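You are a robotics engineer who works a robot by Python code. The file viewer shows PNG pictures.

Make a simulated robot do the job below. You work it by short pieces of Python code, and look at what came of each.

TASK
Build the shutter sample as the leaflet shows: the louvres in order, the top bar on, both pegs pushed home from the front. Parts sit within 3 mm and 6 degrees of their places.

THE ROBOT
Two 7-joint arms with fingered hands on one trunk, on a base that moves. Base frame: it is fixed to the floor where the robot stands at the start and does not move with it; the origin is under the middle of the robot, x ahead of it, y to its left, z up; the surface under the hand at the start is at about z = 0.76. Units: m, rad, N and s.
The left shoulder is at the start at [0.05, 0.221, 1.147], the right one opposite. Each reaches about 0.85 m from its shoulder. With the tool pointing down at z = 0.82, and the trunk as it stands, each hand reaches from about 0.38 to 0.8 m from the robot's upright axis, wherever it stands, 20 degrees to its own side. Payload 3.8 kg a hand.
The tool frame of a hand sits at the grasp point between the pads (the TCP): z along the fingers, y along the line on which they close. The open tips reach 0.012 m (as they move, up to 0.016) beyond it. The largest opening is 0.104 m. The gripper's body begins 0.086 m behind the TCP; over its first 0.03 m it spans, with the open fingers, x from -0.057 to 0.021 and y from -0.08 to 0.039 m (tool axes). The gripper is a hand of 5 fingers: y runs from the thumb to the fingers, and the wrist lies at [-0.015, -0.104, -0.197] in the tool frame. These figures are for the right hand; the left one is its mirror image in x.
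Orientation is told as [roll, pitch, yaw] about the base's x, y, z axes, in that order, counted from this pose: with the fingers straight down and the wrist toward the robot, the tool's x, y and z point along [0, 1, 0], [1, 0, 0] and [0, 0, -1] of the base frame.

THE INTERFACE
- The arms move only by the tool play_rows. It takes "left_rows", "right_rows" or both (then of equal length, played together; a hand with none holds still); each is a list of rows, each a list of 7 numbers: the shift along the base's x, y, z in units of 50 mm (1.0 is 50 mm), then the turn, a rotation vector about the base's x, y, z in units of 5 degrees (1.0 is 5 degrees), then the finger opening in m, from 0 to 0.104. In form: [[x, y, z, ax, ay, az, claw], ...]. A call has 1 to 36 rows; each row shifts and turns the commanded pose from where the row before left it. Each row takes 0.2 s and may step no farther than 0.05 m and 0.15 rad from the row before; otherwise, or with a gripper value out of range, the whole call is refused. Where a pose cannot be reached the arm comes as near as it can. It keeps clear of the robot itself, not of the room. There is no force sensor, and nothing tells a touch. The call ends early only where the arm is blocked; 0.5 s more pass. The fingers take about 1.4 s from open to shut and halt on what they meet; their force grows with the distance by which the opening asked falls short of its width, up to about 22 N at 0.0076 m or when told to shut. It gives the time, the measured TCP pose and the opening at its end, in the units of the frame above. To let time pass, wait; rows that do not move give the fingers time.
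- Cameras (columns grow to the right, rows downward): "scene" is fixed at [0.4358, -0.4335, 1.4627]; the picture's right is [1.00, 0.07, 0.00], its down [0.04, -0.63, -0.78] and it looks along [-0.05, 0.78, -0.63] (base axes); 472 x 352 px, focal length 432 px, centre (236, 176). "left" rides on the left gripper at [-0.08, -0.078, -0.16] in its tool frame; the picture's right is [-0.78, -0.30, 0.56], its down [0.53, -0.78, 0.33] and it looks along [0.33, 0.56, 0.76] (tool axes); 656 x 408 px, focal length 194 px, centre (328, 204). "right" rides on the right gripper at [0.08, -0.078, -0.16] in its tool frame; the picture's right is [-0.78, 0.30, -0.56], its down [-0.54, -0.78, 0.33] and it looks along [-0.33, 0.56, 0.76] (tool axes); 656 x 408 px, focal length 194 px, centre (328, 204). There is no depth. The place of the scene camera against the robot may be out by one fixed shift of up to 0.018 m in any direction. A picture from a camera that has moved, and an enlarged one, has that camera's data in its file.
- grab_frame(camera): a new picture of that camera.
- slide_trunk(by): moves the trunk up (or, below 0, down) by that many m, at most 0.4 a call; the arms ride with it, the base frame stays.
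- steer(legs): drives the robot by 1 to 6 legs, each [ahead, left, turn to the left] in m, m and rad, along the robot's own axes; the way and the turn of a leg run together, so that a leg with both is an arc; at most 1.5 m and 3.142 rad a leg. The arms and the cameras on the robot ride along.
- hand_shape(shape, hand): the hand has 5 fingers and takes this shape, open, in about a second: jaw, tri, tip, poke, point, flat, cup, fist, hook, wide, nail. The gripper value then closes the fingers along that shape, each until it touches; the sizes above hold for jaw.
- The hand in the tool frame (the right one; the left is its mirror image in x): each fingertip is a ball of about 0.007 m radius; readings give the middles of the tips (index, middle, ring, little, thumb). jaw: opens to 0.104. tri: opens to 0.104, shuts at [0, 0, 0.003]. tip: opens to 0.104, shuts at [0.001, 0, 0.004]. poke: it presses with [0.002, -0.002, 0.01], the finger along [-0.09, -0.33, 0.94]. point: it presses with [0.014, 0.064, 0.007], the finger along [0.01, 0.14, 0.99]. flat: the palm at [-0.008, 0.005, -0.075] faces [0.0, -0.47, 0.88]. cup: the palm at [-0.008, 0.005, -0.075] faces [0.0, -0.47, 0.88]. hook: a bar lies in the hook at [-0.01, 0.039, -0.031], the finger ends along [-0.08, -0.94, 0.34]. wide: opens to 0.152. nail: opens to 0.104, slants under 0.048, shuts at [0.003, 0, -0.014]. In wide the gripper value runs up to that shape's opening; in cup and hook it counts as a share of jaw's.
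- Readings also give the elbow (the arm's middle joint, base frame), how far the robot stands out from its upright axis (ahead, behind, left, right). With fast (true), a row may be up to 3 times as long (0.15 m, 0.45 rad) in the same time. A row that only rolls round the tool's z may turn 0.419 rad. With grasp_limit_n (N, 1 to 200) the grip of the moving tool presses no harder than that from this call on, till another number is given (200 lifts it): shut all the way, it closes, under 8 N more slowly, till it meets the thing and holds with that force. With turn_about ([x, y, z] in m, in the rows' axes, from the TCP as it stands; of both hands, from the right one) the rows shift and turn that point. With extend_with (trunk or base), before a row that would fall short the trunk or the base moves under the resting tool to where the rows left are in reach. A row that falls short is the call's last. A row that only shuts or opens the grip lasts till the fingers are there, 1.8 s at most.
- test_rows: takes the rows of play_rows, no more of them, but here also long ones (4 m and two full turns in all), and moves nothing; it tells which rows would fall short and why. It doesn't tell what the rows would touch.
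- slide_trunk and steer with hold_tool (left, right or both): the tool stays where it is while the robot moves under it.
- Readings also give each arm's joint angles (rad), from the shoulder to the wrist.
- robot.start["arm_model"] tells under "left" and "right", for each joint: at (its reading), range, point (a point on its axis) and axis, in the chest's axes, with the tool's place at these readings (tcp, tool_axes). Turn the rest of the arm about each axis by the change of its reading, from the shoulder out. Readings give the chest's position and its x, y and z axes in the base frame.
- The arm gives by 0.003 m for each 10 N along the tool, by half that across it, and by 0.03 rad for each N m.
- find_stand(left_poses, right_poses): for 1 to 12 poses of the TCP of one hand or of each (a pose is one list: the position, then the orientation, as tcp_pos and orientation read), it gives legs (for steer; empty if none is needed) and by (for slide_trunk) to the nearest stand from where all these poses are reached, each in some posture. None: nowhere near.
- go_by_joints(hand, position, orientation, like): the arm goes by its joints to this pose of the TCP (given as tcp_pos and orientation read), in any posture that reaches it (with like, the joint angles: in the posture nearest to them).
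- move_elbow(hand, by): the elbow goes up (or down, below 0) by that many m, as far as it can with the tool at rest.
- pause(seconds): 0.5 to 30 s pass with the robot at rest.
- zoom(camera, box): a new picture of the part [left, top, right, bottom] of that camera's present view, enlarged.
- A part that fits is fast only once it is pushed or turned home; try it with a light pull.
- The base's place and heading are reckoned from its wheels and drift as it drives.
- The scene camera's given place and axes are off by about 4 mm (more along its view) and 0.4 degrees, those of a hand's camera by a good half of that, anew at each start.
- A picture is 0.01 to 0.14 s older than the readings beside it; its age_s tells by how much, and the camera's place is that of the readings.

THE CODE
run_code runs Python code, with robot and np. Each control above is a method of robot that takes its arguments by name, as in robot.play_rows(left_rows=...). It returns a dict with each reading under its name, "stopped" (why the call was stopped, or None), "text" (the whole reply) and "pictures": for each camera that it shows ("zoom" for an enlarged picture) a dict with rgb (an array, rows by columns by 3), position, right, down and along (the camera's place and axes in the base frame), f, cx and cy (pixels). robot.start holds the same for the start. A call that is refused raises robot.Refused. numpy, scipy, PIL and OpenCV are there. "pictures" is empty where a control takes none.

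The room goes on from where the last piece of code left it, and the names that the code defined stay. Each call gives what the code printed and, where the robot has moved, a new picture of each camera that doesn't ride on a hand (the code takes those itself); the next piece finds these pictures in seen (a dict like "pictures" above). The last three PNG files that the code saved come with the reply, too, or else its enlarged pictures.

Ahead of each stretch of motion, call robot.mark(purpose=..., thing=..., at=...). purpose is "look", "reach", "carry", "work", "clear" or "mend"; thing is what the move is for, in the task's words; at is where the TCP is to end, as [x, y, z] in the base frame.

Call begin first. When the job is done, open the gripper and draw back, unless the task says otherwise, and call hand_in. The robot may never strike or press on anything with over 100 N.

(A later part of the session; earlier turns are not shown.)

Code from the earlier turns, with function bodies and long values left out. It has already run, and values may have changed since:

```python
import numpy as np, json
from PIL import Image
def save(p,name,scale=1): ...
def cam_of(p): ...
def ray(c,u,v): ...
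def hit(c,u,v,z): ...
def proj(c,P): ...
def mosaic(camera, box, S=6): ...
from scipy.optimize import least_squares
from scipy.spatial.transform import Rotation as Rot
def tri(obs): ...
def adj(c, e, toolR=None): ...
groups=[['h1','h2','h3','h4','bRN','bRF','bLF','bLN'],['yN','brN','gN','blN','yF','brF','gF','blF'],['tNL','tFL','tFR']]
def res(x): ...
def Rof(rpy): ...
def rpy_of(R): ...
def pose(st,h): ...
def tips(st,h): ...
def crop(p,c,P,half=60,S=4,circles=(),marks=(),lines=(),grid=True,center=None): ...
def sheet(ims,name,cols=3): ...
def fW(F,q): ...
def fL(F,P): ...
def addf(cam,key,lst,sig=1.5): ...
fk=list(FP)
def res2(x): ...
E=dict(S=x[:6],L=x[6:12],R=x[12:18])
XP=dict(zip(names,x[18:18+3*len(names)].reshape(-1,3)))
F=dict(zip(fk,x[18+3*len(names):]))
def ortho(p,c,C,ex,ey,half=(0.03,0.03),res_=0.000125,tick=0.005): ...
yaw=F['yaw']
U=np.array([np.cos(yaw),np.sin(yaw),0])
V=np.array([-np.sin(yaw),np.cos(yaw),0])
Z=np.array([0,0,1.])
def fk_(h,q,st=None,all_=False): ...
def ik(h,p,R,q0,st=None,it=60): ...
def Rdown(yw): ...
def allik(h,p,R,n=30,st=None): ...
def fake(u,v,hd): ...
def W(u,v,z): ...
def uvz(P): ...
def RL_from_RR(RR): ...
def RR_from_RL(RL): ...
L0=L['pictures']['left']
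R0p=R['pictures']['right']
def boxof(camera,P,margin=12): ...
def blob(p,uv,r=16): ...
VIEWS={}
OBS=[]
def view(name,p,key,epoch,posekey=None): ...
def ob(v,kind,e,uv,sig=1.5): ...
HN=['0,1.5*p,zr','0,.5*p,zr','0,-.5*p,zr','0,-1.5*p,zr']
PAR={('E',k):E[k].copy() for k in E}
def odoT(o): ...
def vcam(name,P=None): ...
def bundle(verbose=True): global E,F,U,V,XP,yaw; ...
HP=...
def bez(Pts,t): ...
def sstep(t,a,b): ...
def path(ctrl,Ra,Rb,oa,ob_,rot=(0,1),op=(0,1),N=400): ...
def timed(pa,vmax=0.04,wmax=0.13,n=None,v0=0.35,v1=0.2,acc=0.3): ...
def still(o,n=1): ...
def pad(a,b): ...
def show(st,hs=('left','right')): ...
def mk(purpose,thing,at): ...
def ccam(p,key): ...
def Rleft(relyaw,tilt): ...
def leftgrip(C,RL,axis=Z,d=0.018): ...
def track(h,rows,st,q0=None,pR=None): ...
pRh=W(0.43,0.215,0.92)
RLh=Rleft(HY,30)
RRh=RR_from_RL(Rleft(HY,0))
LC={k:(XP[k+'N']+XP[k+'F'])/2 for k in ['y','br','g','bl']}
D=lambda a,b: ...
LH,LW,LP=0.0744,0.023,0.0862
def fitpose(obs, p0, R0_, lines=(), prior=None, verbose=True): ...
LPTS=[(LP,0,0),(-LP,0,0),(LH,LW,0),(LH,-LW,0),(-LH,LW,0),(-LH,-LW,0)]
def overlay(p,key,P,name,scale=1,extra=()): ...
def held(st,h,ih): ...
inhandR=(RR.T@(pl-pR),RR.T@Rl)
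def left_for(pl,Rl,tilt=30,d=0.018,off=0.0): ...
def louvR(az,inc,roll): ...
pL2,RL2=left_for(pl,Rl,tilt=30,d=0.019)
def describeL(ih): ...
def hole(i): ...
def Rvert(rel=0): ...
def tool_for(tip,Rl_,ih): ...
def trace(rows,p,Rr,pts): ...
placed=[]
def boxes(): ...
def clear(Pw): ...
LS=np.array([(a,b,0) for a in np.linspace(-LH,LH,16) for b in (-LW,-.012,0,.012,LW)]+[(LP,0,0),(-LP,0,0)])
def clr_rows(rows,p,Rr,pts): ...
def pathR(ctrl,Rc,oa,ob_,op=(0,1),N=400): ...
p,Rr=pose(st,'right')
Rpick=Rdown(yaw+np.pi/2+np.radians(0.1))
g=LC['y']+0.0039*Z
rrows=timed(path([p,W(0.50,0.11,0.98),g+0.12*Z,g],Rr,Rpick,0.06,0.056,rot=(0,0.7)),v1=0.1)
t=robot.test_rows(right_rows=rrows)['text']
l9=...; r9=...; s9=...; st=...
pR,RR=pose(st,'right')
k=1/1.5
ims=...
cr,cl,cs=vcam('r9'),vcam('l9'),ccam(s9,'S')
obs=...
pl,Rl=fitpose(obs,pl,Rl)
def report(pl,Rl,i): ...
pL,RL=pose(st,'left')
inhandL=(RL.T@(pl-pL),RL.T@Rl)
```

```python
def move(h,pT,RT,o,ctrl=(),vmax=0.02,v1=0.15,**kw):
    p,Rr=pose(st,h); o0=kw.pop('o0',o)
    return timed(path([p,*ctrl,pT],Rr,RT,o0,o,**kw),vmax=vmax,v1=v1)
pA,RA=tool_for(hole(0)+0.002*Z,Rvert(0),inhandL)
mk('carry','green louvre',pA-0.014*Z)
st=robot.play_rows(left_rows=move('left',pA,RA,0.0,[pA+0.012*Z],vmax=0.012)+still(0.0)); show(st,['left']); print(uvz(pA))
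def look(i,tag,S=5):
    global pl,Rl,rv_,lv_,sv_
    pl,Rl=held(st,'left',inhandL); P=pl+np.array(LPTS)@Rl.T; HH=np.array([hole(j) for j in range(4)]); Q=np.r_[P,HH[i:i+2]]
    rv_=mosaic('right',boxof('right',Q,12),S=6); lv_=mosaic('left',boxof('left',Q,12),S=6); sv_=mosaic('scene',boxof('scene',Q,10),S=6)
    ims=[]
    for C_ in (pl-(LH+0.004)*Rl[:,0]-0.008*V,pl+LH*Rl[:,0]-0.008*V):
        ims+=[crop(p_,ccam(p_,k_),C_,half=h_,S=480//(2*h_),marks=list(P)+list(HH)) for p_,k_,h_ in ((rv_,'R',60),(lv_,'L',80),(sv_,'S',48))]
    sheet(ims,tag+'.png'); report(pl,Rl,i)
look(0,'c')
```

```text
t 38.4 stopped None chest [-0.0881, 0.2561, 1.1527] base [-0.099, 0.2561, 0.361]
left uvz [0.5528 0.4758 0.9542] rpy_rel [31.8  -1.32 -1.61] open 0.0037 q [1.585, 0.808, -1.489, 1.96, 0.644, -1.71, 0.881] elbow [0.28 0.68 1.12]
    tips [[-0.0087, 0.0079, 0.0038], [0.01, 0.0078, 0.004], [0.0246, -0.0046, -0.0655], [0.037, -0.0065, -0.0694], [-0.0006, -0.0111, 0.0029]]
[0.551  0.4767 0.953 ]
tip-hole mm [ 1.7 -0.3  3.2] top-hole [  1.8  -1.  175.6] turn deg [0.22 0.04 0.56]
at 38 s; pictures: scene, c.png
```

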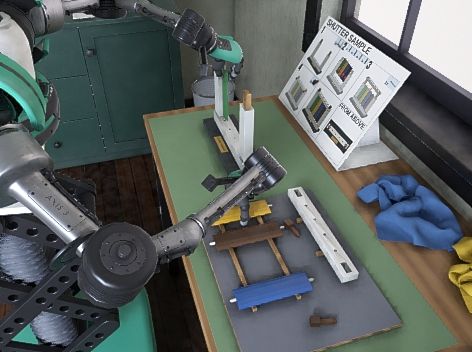

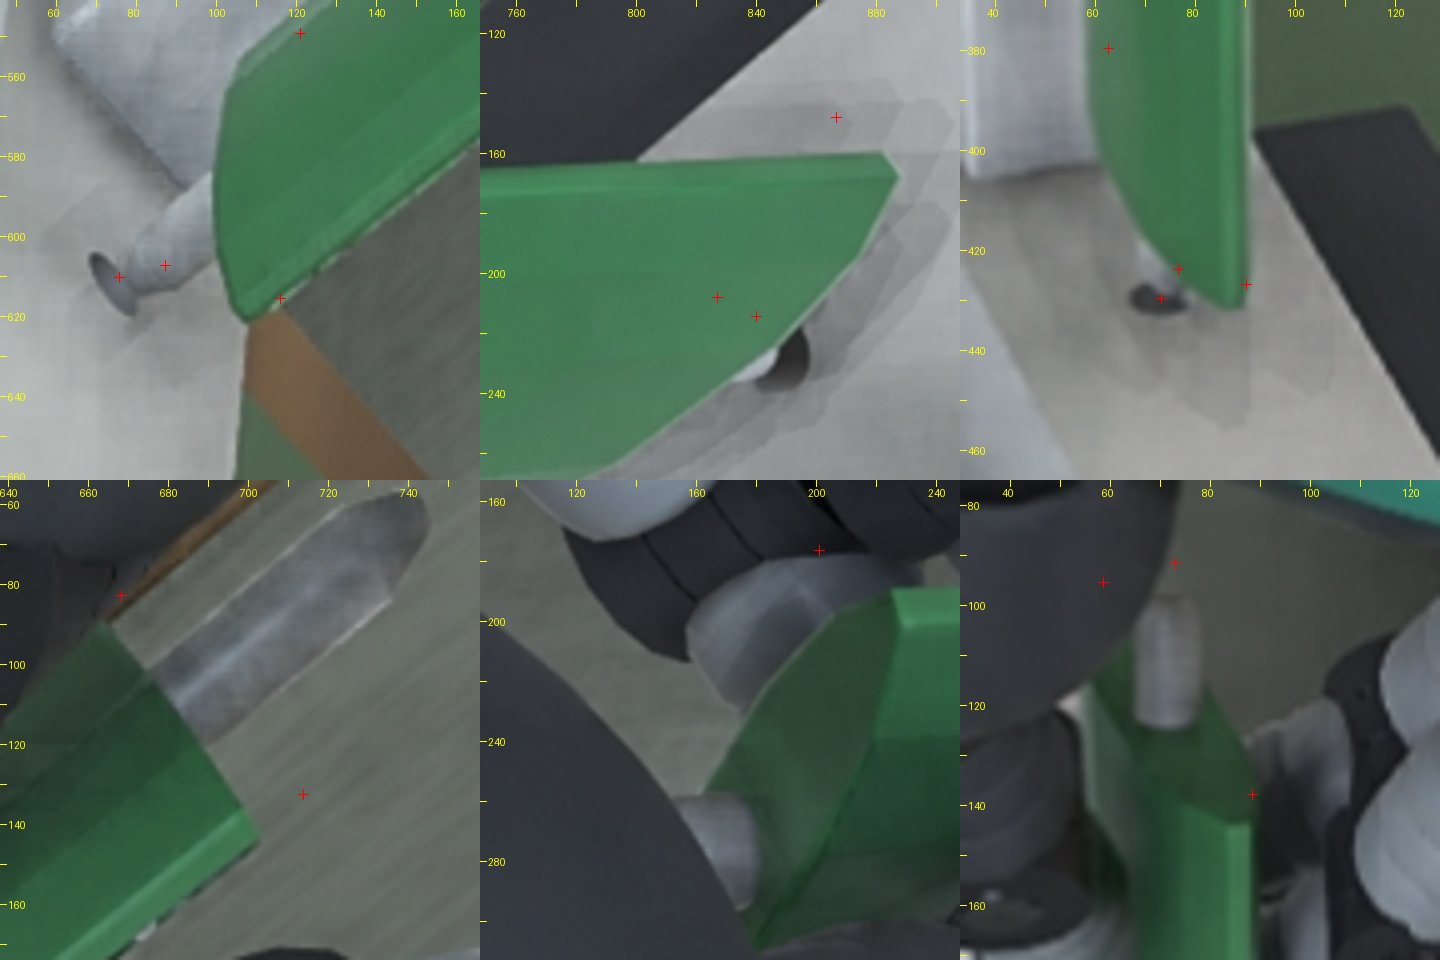

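```python
MOUNT={}
for h,pic in (('left',L0),('right',R0p)):
    p_,R_=pose(robot.start,h); c=adj(cam_of(pic),np.zeros(6)); MOUNT[h]=(R_.T@(c['o']-p_),R_.T@np.stack([c['r'],c['d'],c['a']],1)); print(h,MOUNT[h][0],MOUNT[h][1].T)
Bm=(MOUNT['left'][1]+np.diag([-1,1,1])@MOUNT['right'][1]@np.diag([-1,1,1]))/2; u_,_,vt=np.linalg.svd(Bm); Bm=u_@vt
MOUNT={'left':(np.array([-.08,-.078,-.16]),Bm),'right':(np.array([.08,-.078,-.16]),np.diag([-1,1,1])@Bm@np.diag([-1,1,1]))}
def pose_pic(pic,h):
    c=adj(cam_of(pic),np.zeros(6)); R_=np.stack([c['r'],c['d'],c['a']],1)@MOUNT[h][1].T; return c['o']-R_@MOUNT[h][0],R_
def settle():
    # read the resting poses from the hand cameras' data; nothing moves
    for _ in range(3): robot.grab_frame(camera='scene')
    for h in ('left','right'):
        p_,R_=pose_pic(robot.grab_frame(camera=h)['pictures'][h],h); st[h+'_tcp_pos']=p_; st[h+'_orientation']=rpy_of(R_)
print(uvz(pose_pic(l9,'left')[0]),uvz(pose_pic(lv_,'left')[0]))
settle(); show(st)
look(0,'c'); print(uvz(pose_pic(lv_,'left')[0]))
```

```text
left [-0.0804 -0.0769 -0.1593] [[-0.775  -0.2988  0.5568]
 [ 0.5365 -0.7768  0.3299]
 [ 0.334   0.5544  0.7623]]
right [ 0.0801 -0.0767 -0.1577] [[-0.7745  0.2969 -0.5586]
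 [-0.5367 -0.7757  0.3319]
 [-0.3348  0.5569  0.7601]]
[0.5505 0.4726 0.975 ] [0.5498 0.476  0.9509]
t 38.4 stopped None chest [-0.0881, 0.2561, 1.1527] base [-0.099, 0.2561, 0.361]
left uvz [0.5498 0.476  0.9509] rpy_rel [31.78 -1.5  -1.62] open 0.0037 q [1.585, 0.808, -1.489, 1.96, 0.644, -1.71, 0.881] elbow [0.28 0.68 1.12]
    tips [[-0.0087, 0.0079, 0.0038], [0.01, 0.0078, 0.004], [0.0246, -0.0046, -0.0655], [0.037, -0.0065, -0.0694], [-0.0006, -0.0111, 0.0029]]
right uvz [0.4764 0.1219 0.7872] rpy_rel [ 0.19  0.11 89.9 ] open 0.0563 q [0.944, 0.829, -1.004, 1.614, 1.634, -1.19, -1.061] elbow [ 0.21 -0.15  1.01]
    tips [[0.0092, 0.0347, 0.0038], [-0.0081, 0.035, 0.004], [-0.025, -0.0072, -0.0557], [-0.0377, -0.0079, -0.0622], [0.0002, -0.0361, 0.0029]]
tip-hole mm [-0.9 -0.2 -0.1] top-hole [ -1.3  -0.8 172.3] turn deg [ 0.2  -0.14  0.55]
[0.5498 0.476  0.9509]
at 38 s; pictures: c.png
```

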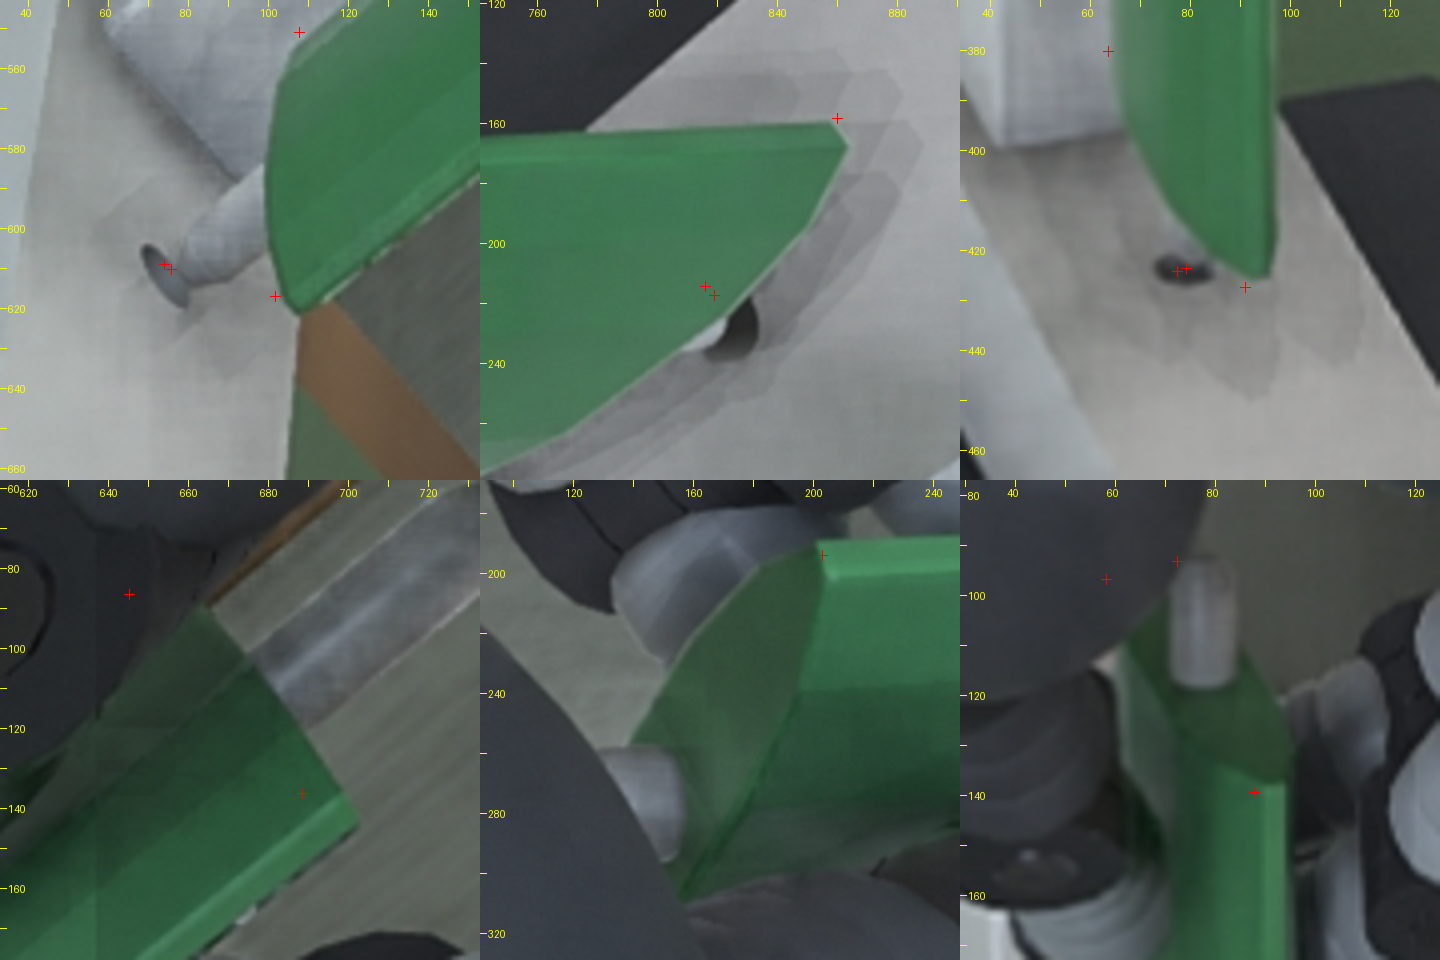

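```python
def lin(d,o,n,rv=(0,0,0)): return [[*map(float,np.asarray(d)/0.05/n),*map(float,np.asarray(rv)/np.radians(5)/n),float(o)] for _ in range(n)]
mk('work','green louvre (pin into its hole)',pA-0.015*Z)
st=robot.play_rows(left_rows=lin(-0.0005*U-0.003*Z,0,1)+lin(-0.012*Z,0,3)+still(0)); show(st,['left'])
look(0,'c')
```

```text
t 39.8 stopped None chest [-0.0884, 0.256, 1.1527] base [-0.099, 0.2561, 0.361]
left uvz [0.5485 0.4759 0.9397] rpy_rel [31.86 -1.49 -1.73] open 0.0037 q [1.56, 0.81, -1.501, 1.96, 0.618, -1.695, 0.897] elbow [0.28 0.68 1.11]
    tips [[-0.0087, 0.0079, 0.0038], [0.01, 0.0078, 0.004], [0.0246, -0.0046, -0.0655], [0.037, -0.0065, -0.0694], [-0.0006, -0.0111, 0.0029]]
tip-hole mm [ -2.2  -0.1 -11.3] top-hole [ -2.6  -0.9 161.1] turn deg [ 0.27 -0.14  0.45]
at 40 s; pictures: scene, c.png
```

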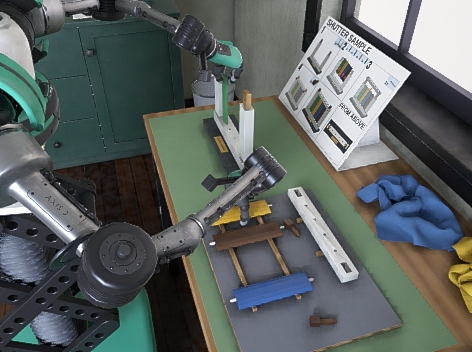

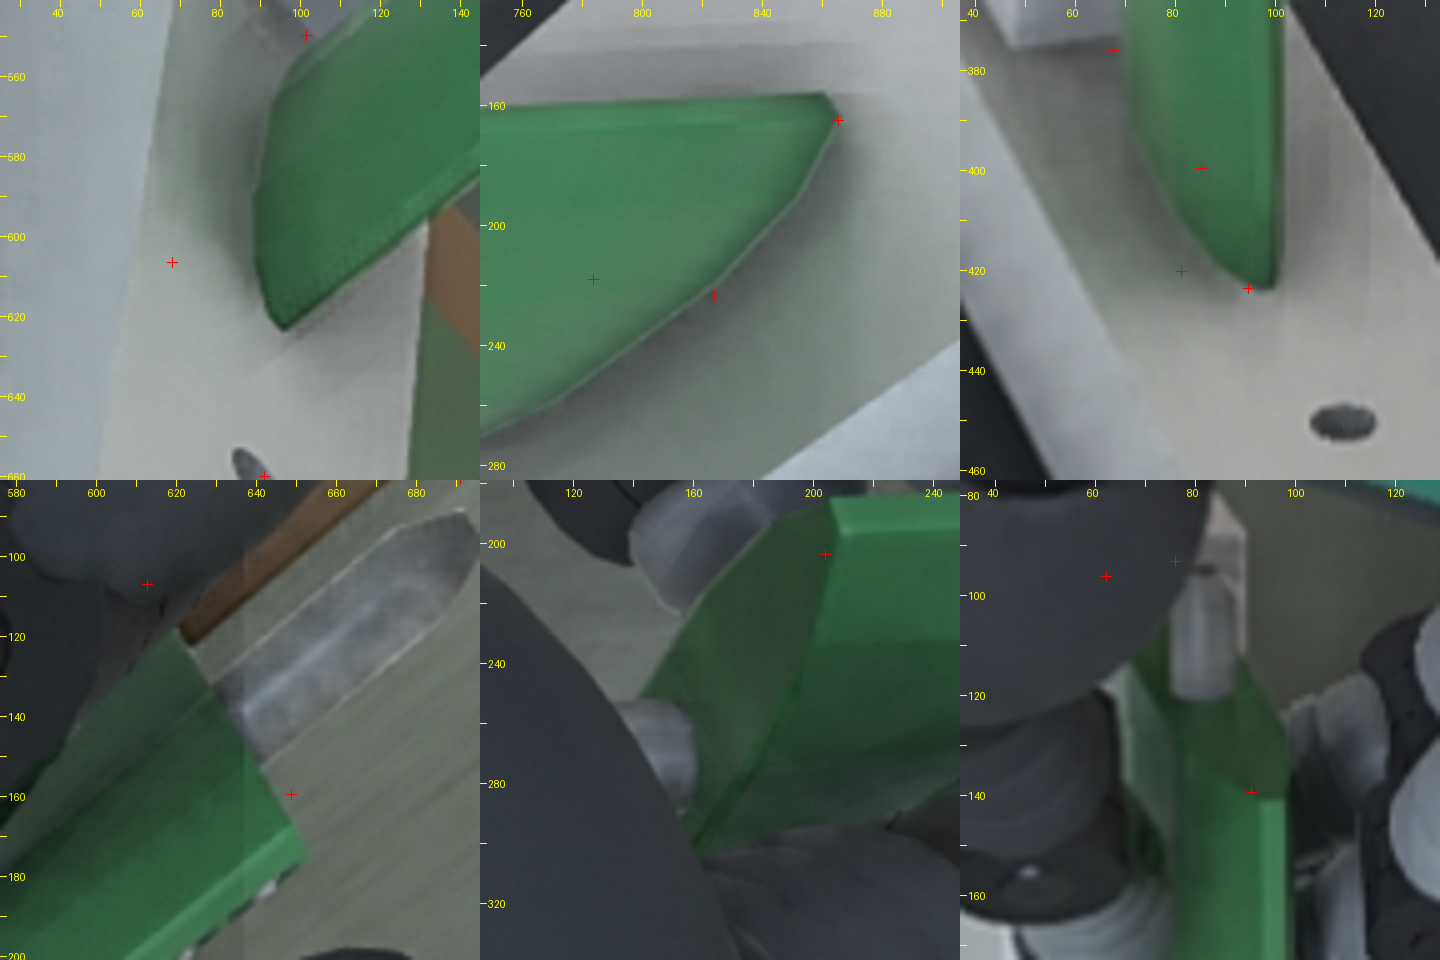

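```python
placed.append(0)
pLh=leftgrip(pRh,RLh); pLw=pLh+0.075*Z+0.04*V
p,Rr=pose(st,'left')
lrows=still(0.035)+timed(pathR([p,p+0.10*Z-0.005*V,p+0.13*Z-0.02*V,W(0.45,0.36,1.07),pLw],[Rr,Rr,Rr,RLh,RLh],0.035,0.04),v0=0.3)
print(clr_rows(lrows,p,Rr,[[-.009,.03,.011],[.009,.03,.011],[0,-.03,.011],[.04,.02,-.03],[-.1,-.078,-.16]]))
t=robot.test_rows(left_rows=lrows)['text']; print(t)
if 'short' not in t:
    mk('clear','green louvre',pLw)
    st=robot.play_rows(left_rows=lrows); show(st)
    Q=np.array([hole(0),hole(3),hole(0)+0.19*Z,hole(3)+0.19*Z])
    sa=mosaic('scene',boxof('scene',Q,12),S=6); save(sa,'sa.png',1.5)
    pl,Rl=LC['y'],Rpick; P=pl+np.array(LPTS)@Rl.T
    ra=mosaic('right',boxof('right',P,25),S=5); overlay(ra,'R',P,'ra.png',extra=tips(st,'right')[[0,1,4]])
```

```text
[ 24  25  24  29  53  78  96  89  80  78  80  87  97 106]
every row is in reach
left fingertips at the last pose, as now bent (base frame): [[0.306, 0.387, 1.045], [0.316, 0.399, 1.054], [0.293, 0.391, 1.123], [0.297, 0.398, 1.132], [0.296, 0.405, 1.05]]
t 44.2 stopped None chest [-0.0869, 0.2562, 1.1526] base [-0.099, 0.2561, 0.361]
left uvz [0.4284 0.2583 1.0539] rpy_rel [ 30.08   0.   -61.89] open 0.0384 q [1.737, 0.613, -1.304, 2.269, 1.025, -1.454, 0.403] elbow [0.32 0.63 1.16]
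    tips [[-0.0089, 0.027, 0.0045], [0.0091, 0.0273, 0.0044], [0.0252, -0.0069, -0.0557], [0.0369, -0.0078, -0.0613], [-0.0002, -0.0269, 0.0031]]
right uvz [0.4756 0.1219 0.7897] rpy_rel [-0.06  0.11 90.06] open 0.0563 q [0.965, 0.838, -1.031, 1.618, 1.648, -1.178, -1.061] elbow [ 0.21 -0.15  1.01]
    tips [[0.0092, 0.0347, 0.0038], [-0.0081, 0.035, 0.004], [-0.025, -0.0072, -0.0557], [-0.0377, -0.0079, -0.0622], [0.0002, -0.0361, 0.0029]]
at 44 s; pictures: scene, sa.png, ra.png
```

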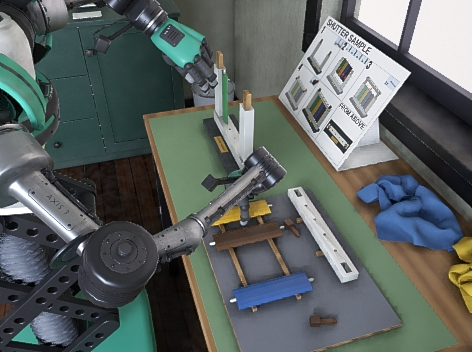

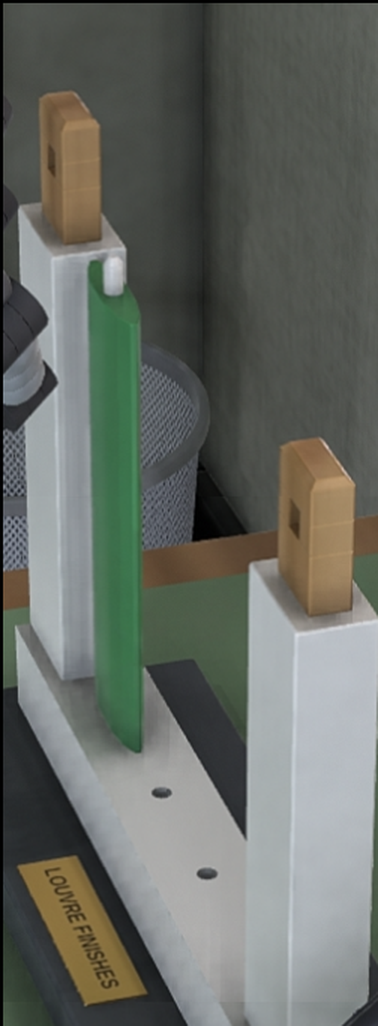

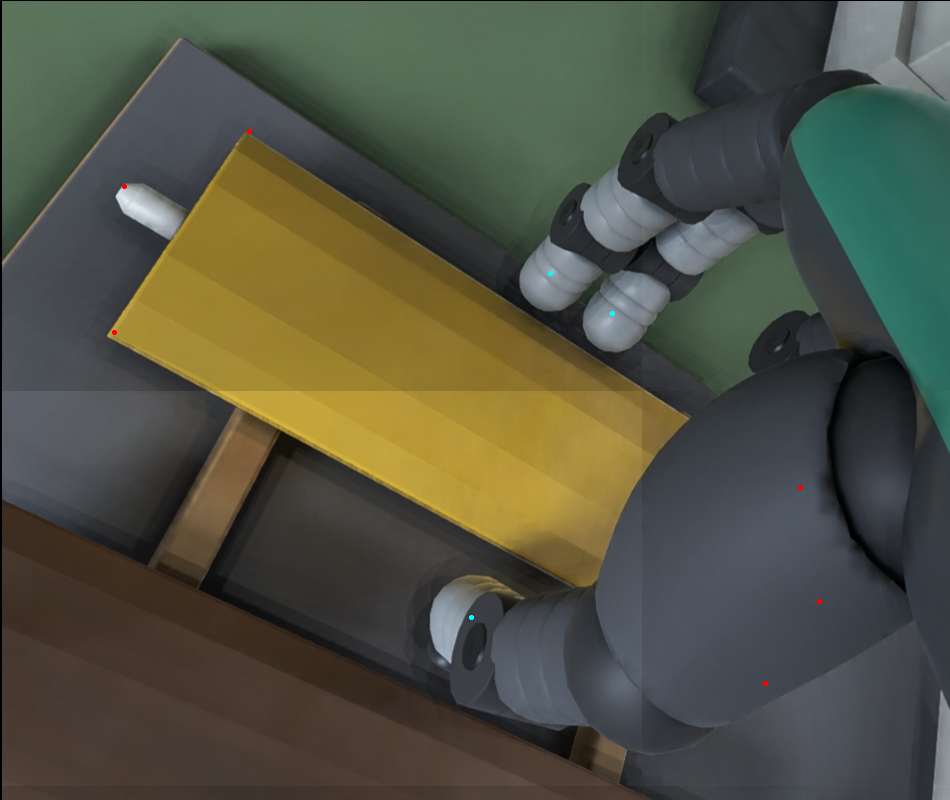

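```python
import inspect
NPRI=np.array([.0009]*3+[.0012]*3)
def bundle(verbose=True):
    global F,XP,E,yaw,U,V
    for n,w in VIEWS.items():
        if w['key']!='S' and ('N',w['pk']) not in PAR: PAR[('N',w['pk'])]=np.zeros(6)
    keys=list(PAR); sz=np.cumsum([0]+[len(PAR[k]) for k in keys]); byv={}
    for o in OBS: byv.setdefault(o[0],[]).append(o)
    def rr(x,det=False):
        P={k:x[sz[i]:sz[i+1]] for i,k in enumerate(keys)}; Fd=dict(zip(fk,P['F'])); r=[]; Rz,t=odoT(P['odo']); dd=[]
        for v,l in byv.items():
            c=vcam(v,P); X=np.zeros((len(l),3)); fi=[i for i,o in enumerate(l) if o[1]=='F']
            if fi: X[fi]=fW(Fd,np.array([eval(l[i][2],{},Fd) for i in fi]))
            for i,o in enumerate(l):
                if o[1]=='P': X[i]=P[('P',o[2])]
                elif o[1]=='K0': X[i]=Rz@o[2]+t
                elif o[1]=='K1': X[i]=o[2]
            e=proj(c,X)-np.array([o[3] for o in l]); r.append((e/np.array([o[4] for o in l])[:,None]).ravel())
            if det: dd+=[(v,o[5],ee,o[4]) for o,ee in zip(l,e)]
        if det: return dd
        r.append(P[('E','S')]/np.array([.011]*3+[.006]*3))
        for k in keys:
            if k[0]=='E' and k[1]!='S': r.append(P[k]/np.array([.002]*3+[.003]*3))
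            if k[0]=='N': r.append(P[k]/NPRI)
        r.append(P['odo']/np.array([.01,.01,.02]))
        for g in groups:
            zs=np.array([P[('P',k)][2] for k in g]); r.append((zs-zs.mean())/0.0003)
        return np.concatenate(r)
    so=least_squares(rr,np.concatenate([PAR[k] for k in keys]),x_scale=0.001,loss='soft_l1',f_scale=2,max_nfev=15)
    sd=np.sqrt(np.diag(np.linalg.inv(so.jac.T@so.jac)))
    for i,k in enumerate(keys): PAR[k]=so.x[sz[i]:sz[i+1]].copy()
    SD={k:sd[sz[i]:sz[i+1]] for i,k in enumerate(keys)}
    F=dict(zip(fk,[float(v) for v in PAR['F']])); XP={k[1]:PAR[k] for k in keys if k[0]=='P'}; E={k:PAR[('E',k)] for k in 'SLR'}
    yaw=F['yaw']; U=np.array([np.cos(yaw),np.sin(yaw),0]); V=np.array([-np.sin(yaw),np.cos(yaw),0])
    if verbose:
        print('cost',so.cost,len(so.fun))
        for k in keys:
            if k[0] in 'EN' or k=='odo': print(k,PAR[k],SD[k])
        print({k:(round(F[k],4),round(float(s_),4)) for k,s_ in zip(fk,SD['F'])})
        for v,e,ee,sg in rr(so.x,True):
            if np.abs(ee).max()>2*sg: print('  out',v,e,ee)
view('ra',ra,'R',1,'r9b')
for k,uv in dict(yN=(120,191),y_NL=(246,132),y_NR=(108,336),tNL=(181,38)).items(): ob('ra','P',k,uv,2)
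bundle()
LC={k:(XP[k+'N']+XP[k+'F'])/2 for k in ['y','br','g','bl']}
def tool_from_view(name,h):
    c=vcam(name); c0=adj(dict(o=MOUNT[h][0],r=MOUNT[h][1][:,0],d=MOUNT[h][1][:,1],a=MOUNT[h][1][:,2]),E[h[0].upper()])
    R_=np.stack([c['r'],c['d'],c['a']],1)@np.stack([c0['r'],c0['d'],c0['a']],1).T; return c['o']-R_@c0['o'],R_
print('louvre',uvz(LC['y']),XP['y_NL'][2],XP['y_NR'][2]); print('tool',uvz(tool_from_view('ra','right')[0]),uvz(tool_from_view('r9','right')[0]),'first grasp',uvz(tool_from_view('r3','right')[0]))
sheet([crop(ra,vcam('ra'),tips(st,'right')[0],half=120,S=3,circles=[(tool_from_view('ra','right')[0]+tool_from_view('ra','right')[1]@np.array(q),0.007) for q in st['right_fingertips']])],'c.png')
```

```text
cost 86.41409137404062 598
('E', 'S') [ 0.0072 -0.0076 -0.0083  0.0038 -0.003  -0.0078] [0.0018 0.0014 0.0019 0.0011 0.0016 0.0012]
('E', 'L') [-0.0011 -0.0005  0.0016 -0.      0.      0.0005] [0.0009 0.0009 0.0009 0.0014 0.0012 0.0014]
('E', 'R') [ 0.0011 -0.0006  0.0009  0.0037  0.0035  0.0015] [0.0009 0.0008 0.0008 0.0013 0.0012 0.0014]
odo [ 0.0008 -0.0017  0.0047] [0.0008 0.0011 0.0013]
('N', 'L0') [-0.0004 -0.0001  0.0003  0.0001 -0.0009 -0.0006] [0.0008 0.0007 0.0007 0.001  0.0011 0.001 ]
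('N', 'R0') [-0.0004  0.0006 -0.0003 -0.0006 -0.0005  0.0002] [0.0008 0.0008 0.0006 0.0011 0.0011 0.0011]
('N', 'r1') [ 0.0004  0.0001  0.0006 -0.0007  0.0004  0.0004] [0.0007 0.0008 0.0007 0.0011 0.0011 0.0011]
('N', 'l1') [ 0.0005  0.     -0.0006 -0.      0.0013  0.0007] [0.0007 0.0007 0.0008 0.0011 0.0012 0.001 ]
('N', 'r2') [ 0.0003 -0.0005 -0.001   0.0015 -0.0001 -0.0006] [0.0006 0.0006 0.0006 0.0011 0.001  0.001 ]
('N', 'r3') [-0.0003  0.0002  0.0007  0.0002 -0.      0.0003] [0.0006 0.0006 0.0006 0.0011 0.0012 0.0011]
('N', 'l9') [-0.0003  0.      0.0006 -0.0001 -0.0003 -0.    ] [0.0008 0.0007 0.0007 0.0011 0.0012 0.0011]
('N', 'r9') [ 0.0003 -0.0004  0.      0.0003  0.0007 -0.0002] [0.0006 0.0006 0.0006 0.0009 0.0011 0.0011]
('N', 'r9b') [-0.     -0.0001  0.0001 -0.      0.      0.0001] [0.0006 0.0005 0.0008 0.0012 0.0012 0.0012]
{'x': (0.3575, 0.0007), 'y': (0.5829, 0.0008), 'yaw': (0.3812, 0.0016), 'zr': (0.8082, 0.001), 'zb': (0.7783, 0.0011), 'z0': (0.7617, 0.0015), 'zp': (0.9582, 0.0009), 'zt': (0.9957, 0.0009), 'zh0': (0.9766, 0.0009), 'zh1': (0.9847, 0.0009), 'p': (0.0481, 0.0001), 's': (0.1184, 0.0003), 'a': (0.0194, 0.0001), 'b': (0.0116, 0.0001), 'c': (0.0169, 0.0002), 'l': (0.1381, 0.0003), 't': (0.0059, 0.0001), 'k': (0.0128, 0.0001), 'hw': (0.0045, 0.0001), 'bl': (0.1497, 0.0007), 'bf': (0.049, 0.0004), 'bb': (0.0488, 0.0011)}
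  out tl tFL [-1.9233 -4.1152]
  out tr bRN [-2.4986  6.8965]
  out fs -bf,-bl,zb [ 0.003  -3.0425]
  out r1 -b,-s+a,zp [-5.041  -3.8446]
louvre [0.4737 0.1245 0.7813] 0.7824208023351398 0.7809587939057437
tool [0.4762 0.1222 0.7872] [0.4765 0.1225 0.7873] first grasp [ 0.4746 -0.0261  0.7791]
at 44 s; pictures: c.png
```

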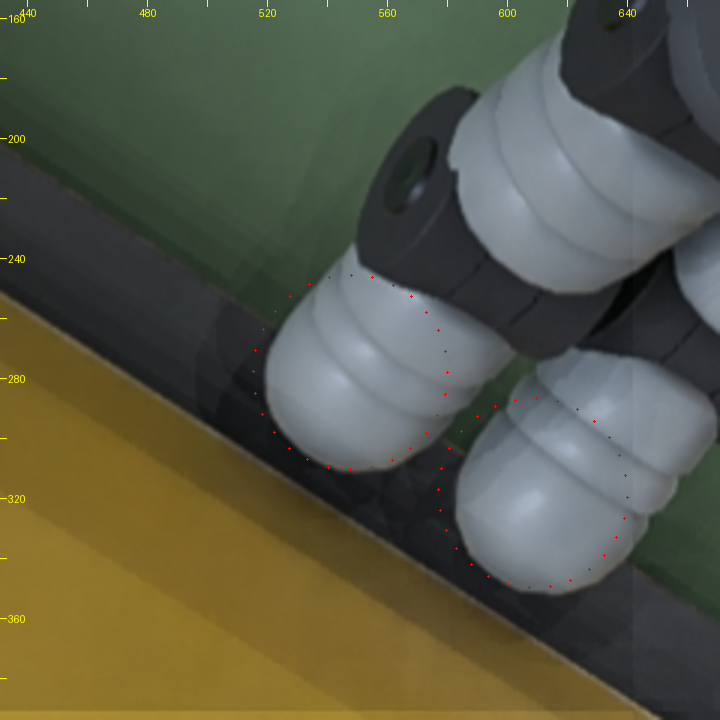

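```python
mk('reach','yellow louvre',LC['y']+0.0035*Z)
st=robot.play_rows(right_rows=lin(0.0023*V-0.0027*Z,0.056,1)+still(0.0),grasp_limit_n=6); show(st,['right'])
pl,Rl=LC['y'],Rpick; P=pl+np.array(LPTS)@Rl.T
rb=mosaic('right',boxof('right',P,25),S=4); overlay(rb,'R',P,'rb.png',extra=tips(st,'right')[[0,1,4]])
lb=mosaic('left',boxof('left',P,15),S=6); overlay(lb,'L',P,'lb.png',extra=tips(st,'right')[[0,1,4]])
```

```text
t 45.5 stopped None chest [-0.0867, 0.2562, 1.1526] base [-0.099, 0.2561, 0.361]
right uvz [0.4759 0.1251 0.7865] rpy_rel [-0.06  0.11 90.06] open 0.0429 q [0.962, 0.829, -1.035, 1.613, 1.641, -1.171, -1.058] elbow [ 0.21 -0.15  1.01]
    tips [[0.0075, 0.0277, 0.0037], [-0.008, 0.0275, 0.0042], [-0.0249, -0.0065, -0.0573], [-0.0361, -0.008, -0.0641], [-0.0001, -0.0305, 0.003]]
at 45 s; pictures: scene, rb.png, lb.png
```

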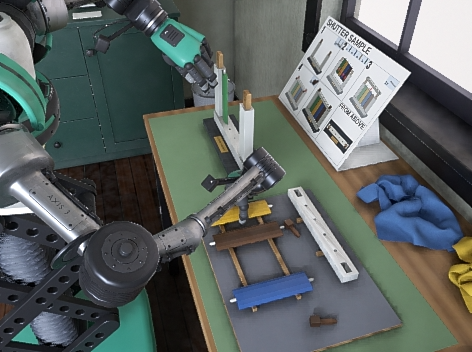

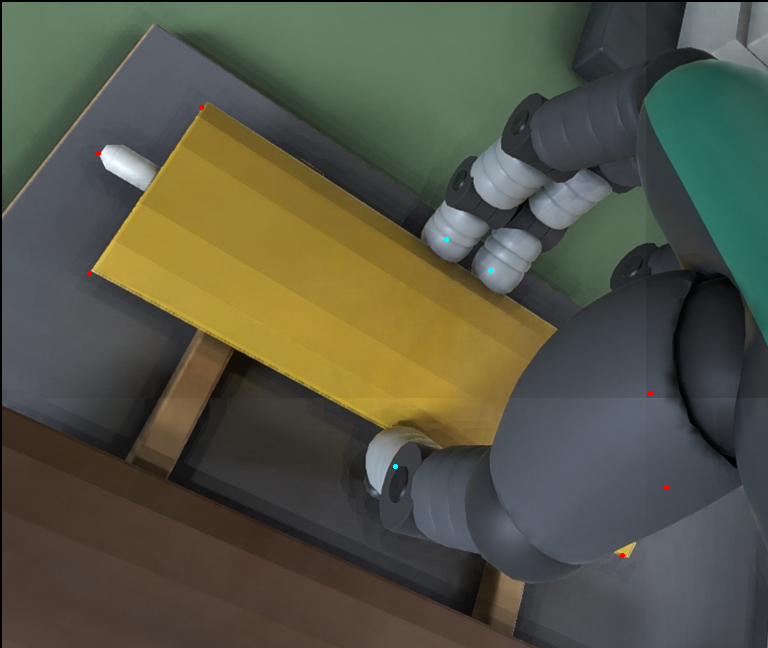

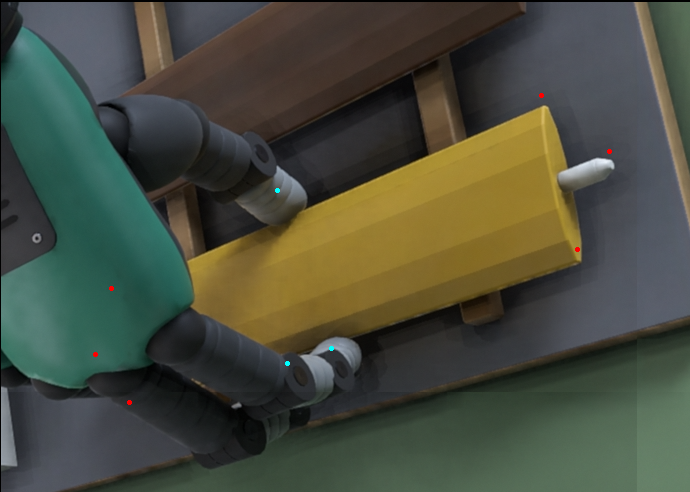

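```python
def pick_to_handover(name):
    global st,inhandR,pl,Rl,P,rh,lh,sh
    mk('carry',name,pRh)
    st=robot.play_rows(right_rows=[[0,0,0.1,0,0,0,0.0],[0,0,0.2,0,0,0,0.0],[0,0,0.25,0,0,0,0.0]]); print('opening',st['right_opening'],st['right_fingertips'])
    if st['right_opening']<0.040: return False
    p,Rr=pose(st,'right'); inhandR=(np.array([0.001,-0.001,0.0036]),np.eye(3))
    rrows=timed(pathR([p,p+0.07*Z,0.5*(p+pRh)+0.05*Z,pRh],[Rr,Rr,RRh,RRh],0,0),vmax=0.03,wmax=0.12,v0=0.35,v1=0.2)
    lp=inhandR[0]+LS; tr_=trace(rrows,p,Rr,[[-LP,0,0],[LP,0,0]]); c_=clr_rows(rrows,p,Rr,np.r_[lp,HP])
    print(len(rrows),'low pin z',tr_[:,2].min().round(3),'clear',c_.min())
    t=robot.test_rows(right_rows=rrows)['text']; print(t.split('\n')[0])
    if 'short' in t or c_.min()<15 or tr_[:,2].min()<0.805: return False
    st=robot.play_rows(right_rows=rrows); show(st)
    pl,Rl=held(st,'right',inhandR); P=pl+np.array(LPTS)@Rl.T
    rh=mosaic('right',boxof('right',P,15),S=4); lh=mosaic('left',boxof('left',P,15),S=6); sh=mosaic('scene',boxof('scene',P,12),S=6)
    overlay(rh,'R',P,'rh.png'); overlay(lh,'L',P,'lh.png'); overlay(sh,'S',P,'sh.png'); return True
print(pick_to_handover('yellow louvre'))
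```

```text
opening 0.0421 [[0.0086, 0.0274, 0.0033], [-0.009, 0.0275, 0.0048], [-0.0251, -0.0062, -0.0648], [-0.0372, -0.0056, -0.0702], [-0.0001, -0.0305, 0.003]]
18 low pin z 0.827 clear 55
every row is in reach
t 50.5 stopped None chest [-0.0876, 0.2562, 1.1529] base [-0.099, 0.2561, 0.361]
left uvz [0.4287 0.2584 1.0536] rpy_rel [ 30.08   0.   -62.01] open 0.0384 q [1.733, 0.614, -1.306, 2.269, 1.019, -1.45, 0.403] elbow [0.32 0.63 1.16]
    tips [[-0.0089, 0.027, 0.0045], [0.0091, 0.0273, 0.0044], [0.0252, -0.0069, -0.0557], [0.0369, -0.0078, -0.0613], [-0.0002, -0.0269, 0.0031]]
right uvz [0.43   0.2166 0.9178] rpy_rel [90.01 -0.17 27.89] open 0.0418 q [0.471, 0.798, -0.665, 1.689, 2.466, -0.895, -0.112] elbow [ 0.14 -0.15  0.95]
    tips [[0.0086, 0.0274, 0.0033], [-0.009, 0.0275, 0.0048], [-0.0248, -0.0052, -0.0654], [-0.0366, -0.0045, -0.071], [-0.0001, -0.0305, 0.003]]
True
at 50 s; pictures: scene, rh.png, lh.png, sh.png
```

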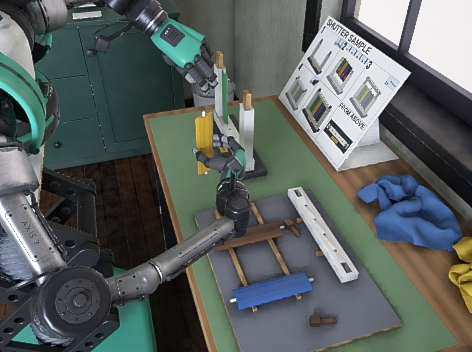

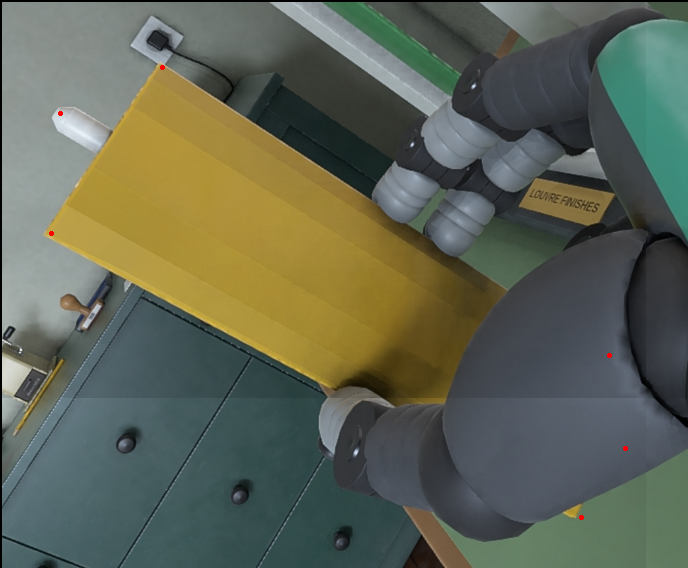

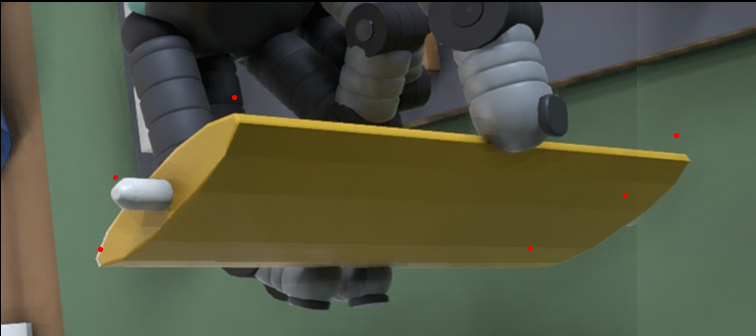

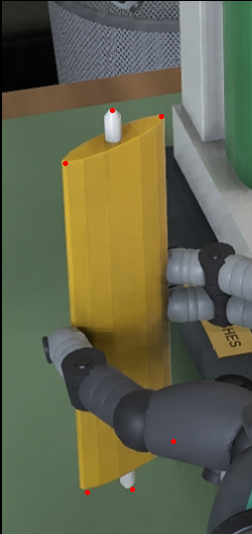

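```python
def fit_two(oR,oS,oL,pl,Rl):
    # pose from right and scene cameras; the left camera may be shifted (its arm's own error)
    def rr(x):
        Rr=Rot.from_rotvec(x[3:6]).as_matrix()@Rl; p=pl+x[:3]; r=[]
        for l,dl in ((oR,x[9:12]),(oS,np.zeros(3)),(oL,x[6:9])):
            for c,q,uv,sg in l: r+=list((proj(c,p+dl+Rr@np.array(q))-np.array(uv))/sg)
        return np.r_[r,x[:3]/0.02,x[3:6]/0.3,x[6:9]/0.002,x[9:12]/0.0015]
    so=least_squares(rr,np.zeros(12),x_scale=0.001); x=so.x
    print('res',so.fun[:-12].round(1),'left shift',uvz(x[6:9]),'right shift',uvz(x[9:12]))
    return pl+x[:3],Rot.from_rotvec(x[3:6]).as_matrix()@Rl,x[6:9]
cr,cl,cs=ccam(rh,'R'),ccam(lh,'L'),ccam(sh,'S')
oR=[(cr,(LP,0,0),(55,112),2),(cr,(LH,LW,0),(159,63),2),(cr,(LH,-LW,0),(44,235),2),(cr,(-LH,-LW,0),(577,517),3)]
oL=[(cl,(LP,0,0),(114,193),2),(cl,(LH,LW,0),(99,262),3),(cl,(LH,-LW,0),(237,118),2),(cl,(-LH,-LW,0),(688,158),2)]
oS=[(cs,(LP,0,0),(112,110),1.5),(cs,(LH,LW,0),(161,116),1.5),(cs,(LH,-LW,0),(64,162),1.5),(cs,(-LH,-LW,0),(82,489),1.5),(cs,(-LP,0,0),(128,488),1.5)]
pl,Rl,dL=fit_two(oR,oS,oL,pl,Rl)
pR,RR=pose(st,'right'); print('in right tool',RR.T@(pl-pR),np.degrees(Rot.from_matrix(RR.T@Rl).as_euler('xyz')))
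def left_take(name,tilt=30):
    global st,pL2,RL2
    pL2,RL2=left_for(pl+dL,Rl,tilt=tilt,d=0.019); p,Rr=pose(st,'left')
    lrows=timed(path([p,pL2+0.07*Rl[:,0],pL2+0.05*Rl[:,0],pL2],Rr,RL2,0.04,0.036,rot=(0,0.6)),vmax=0.025,v1=0.15)
    t=robot.test_rows(left_rows=lrows)['text']; print(len(lrows),t.split('\n')[0])
    if 'short' in t: return False
    mk('reach',name+' (left hand takes it by the faces)',pL2)
    st=robot.play_rows(left_rows=lrows); show(st,['left']); print(uvz(pL2))
    P=pl+dL+np.array(LPTS)@Rl.T; T_=tips(st,'left')[[0,1,4]]
    a=mosaic('right',boxof('right',np.r_[P[[0,2,3]],T_],25),S=3); b=mosaic('left',boxof('left',np.r_[P,T_],25),S=4); c=mosaic('scene',boxof('scene',np.r_[P,T_],12),S=6)
    sheet([overlay(a,'R',P,None,extra=T_),overlay(b,'L',P,None,extra=T_),overlay(c,'S',P,None,extra=T_)],'take.png'); return True
left_take('yellow louvre')
```

```text
res [-0.2 -0.1  0.2  0.4  0.4 -0.4 -0.8  0.5 -0.1  0.2  0.5  0.2 -0.6  0.1 -0.  -0.2  0.1 -0.8  0.5  0.1 -0.2  0.1  0.1 -0.2 -0.5 -0.5] left shift [-0.0004  0.0038  0.0009] right shift [ 0.0003 -0.0011  0.0004]
in right tool [ 0.0016 -0.0016  0.0044] [-2.0181  0.7431 -0.1038]
6 every row is in reach
t 51.9 stopped None chest [-0.0874, 0.2563, 1.1529] base [-0.099, 0.2561, 0.361]
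left uvz [0.4239 0.2193 0.9793] rpy_rel [ 30.08   0.8  -64.18] open 0.0363 q [1.639, 0.499, -1.475, 2.225, 0.808, -1.384, 0.48] elbow [0.33 0.6  1.13]
    tips [[-0.009, 0.0254, 0.0039], [0.0086, 0.0255, 0.0037], [0.0252, -0.0069, -0.0557], [0.0369, -0.0078, -0.0613], [0.0004, -0.026, 0.0024]]
[0.4244 0.2219 0.9792]
at 52 s; pictures: scene
```

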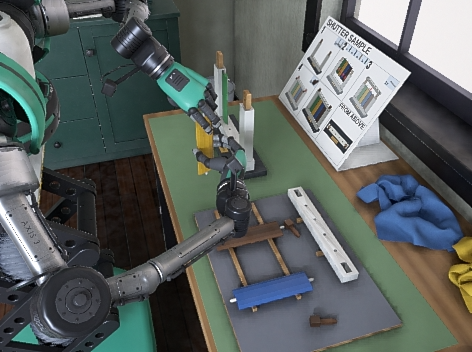

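```python
im=Image.open('take.png'); print(im.size); im.thumbnail((1500,1100)); im.save('take2.png')
```

```text
(2100, 528)
at 52 s; pictures: take2.png
```

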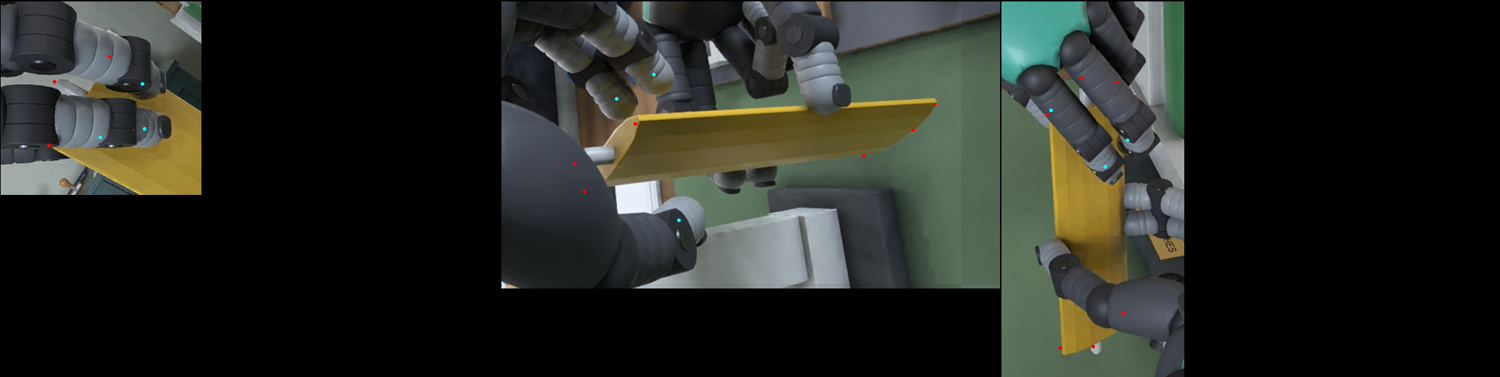

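```python
def hand_over(name):
    global st,inhandL
    st=robot.play_rows(left_rows=still(0.0),grasp_limit_n=15); print('left',st['left_opening'],st['left_fingertips'])
    sep=np.mean([st['left_fingertips'][0][1],st['left_fingertips'][1][1]])-st['left_fingertips'][4][1]; print('tip separation',sep)
    return 0.017<sep<0.026
def nominal_inhand(tilt):
    Rn=Rot.from_euler('y',np.radians(tilt)).as_matrix()
    return (0.004*np.array([0,0,1.])+Rn.T@np.array([0,-0.002,LH-0.019]),Rn.T@np.array([[0,0,-1],[1,0,0],[0,-1,0]],float).T)
def carry_and_next(name,i,nxt,nxtname,tilt=30):
    global st,inhandL,pA,RA
    inhandL=nominal_inhand(tilt)
    p,Rr=pose(st,'right'); back=p-0.05*Rr[:,2]
    mk('clear',name+' (right hand lets go)',back)
    g=LC[nxt]+0.0036*Z
    rr_=still(0.06)+timed(pathR([p,p-0.09*Rr[:,2],g+0.16*Z,g+0.10*Z,g],[Rr,Rr,Rpick,Rpick,Rpick],0.06,0.057),v0=0.4,v1=0.1)
    pl_,Rl_=pose(st,'left'); pA,RA=tool_for(hole(i)+0.018*Z-0.016*U-0.002*V,Rvert(0),inhandL)
    lr=timed(pathR([pl_,pl_+0.08*V-0.01*U,pA-0.11*U-0.02*V,pA-0.05*U,pA],[Rl_,Rl_,RA,RA,RA],0,0),v0=0.25,v1=0.15,vmax=0.03)
    lr=still(0,4)+lr; lr,rr_=pad(lr,rr_)
    c1=clr_rows(lr,pl_,Rl_,inhandL[0]+LS@inhandL[1].T); c2=clr_rows(lr,pl_,Rl_,[[-.009,.02,.011],[.009,.02,.011],[0,.05,-.04],[.04,.02,-.03],[-.1,-.078,-.16]]); c3=clr_rows(rr_,p,Rr,HP)
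    print(len(lr),c1,c2.min(),c3.min()); print('right low',trace(rr_,p,Rr,HP)[:,2::3].min(1).round(3))
    t=robot.test_rows(left_rows=lr,right_rows=rr_)['text']; print(t.split('\n')[0]); print(uvz(g))
    return lr,rr_,('short' not in t and c1.min()>=6 and c2.min()>=5)
if hand_over('yellow louvre'):
    lr,rr_,ok=carry_and_next('yellow louvre',1,'bl','blue louvre'); print(ok)
```

```text
left 0.0041 [[-0.01, 0.0074, 0.0046], [0.009, 0.009, 0.0041], [0.0255, -0.0067, -0.0569], [0.0363, -0.0079, -0.0633], [0.0005, -0.0117, 0.0027]]
tip separation 0.0199
19 [91 91 91 91 89 89 89 89 88 86 81 74 64 52 32 20 12 12 12] 18 55
right low [0.858 0.861 0.872 0.88  0.887 0.893 0.898 0.898 0.896 0.894 0.891 0.888 0.884 0.878 0.867 0.838 0.806 0.784 0.774]
every row is in reach
[ 0.474  -0.1009  0.7849]
True
at 54 s; pictures: scene
```

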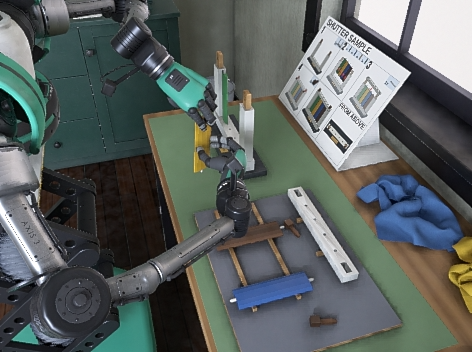

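```python
def go_both(name):
    global st
    st=robot.play_rows(right_rows=rr_[:1])
    mk('carry',name,pA)
    st=robot.play_rows(left_rows=lr[1:],right_rows=rr_[1:]); show(st)
go_both('yellow louvre'); look(1,'c')
```

```text
t 59.2 stopped None chest [-0.0874, 0.2561, 1.1528] base [-0.099, 0.2561, 0.361]
left uvz [0.5362 0.428  0.9709] rpy_rel [29.91 -0.11 -0.24] open 0.0031 q [1.613, 0.679, -1.459, 1.934, 0.719, -1.822, 0.949] elbow [0.31 0.65 1.12]
    tips [[-0.0081, 0.0062, 0.0038], [0.0097, 0.0071, 0.0039], [0.0244, -0.004, -0.0652], [0.0368, -0.0066, -0.0712], [0.0002, -0.0125, 0.0031]]
right uvz [ 0.4733 -0.0999  0.7859] rpy_rel [-0.06 -0.06 90.17] open 0.0576 q [0.764, 1.014, -0.654, 1.279, 1.78, -1.482, -1.59] elbow [ 0.16 -0.19  1.02]
    tips [[0.0093, 0.0362, 0.0042], [-0.0094, 0.0362, 0.0032], [-0.0255, -0.0064, -0.0557], [-0.0372, -0.0088, -0.0617], [0.0008, -0.037, 0.0029]]
tip-hole mm [-14.2  -2.3  17.6] top-hole [-14.5  -2.  190. ] turn deg [-0.09 -0.11 -0.24]
at 59 s; pictures: scene, c.png
```

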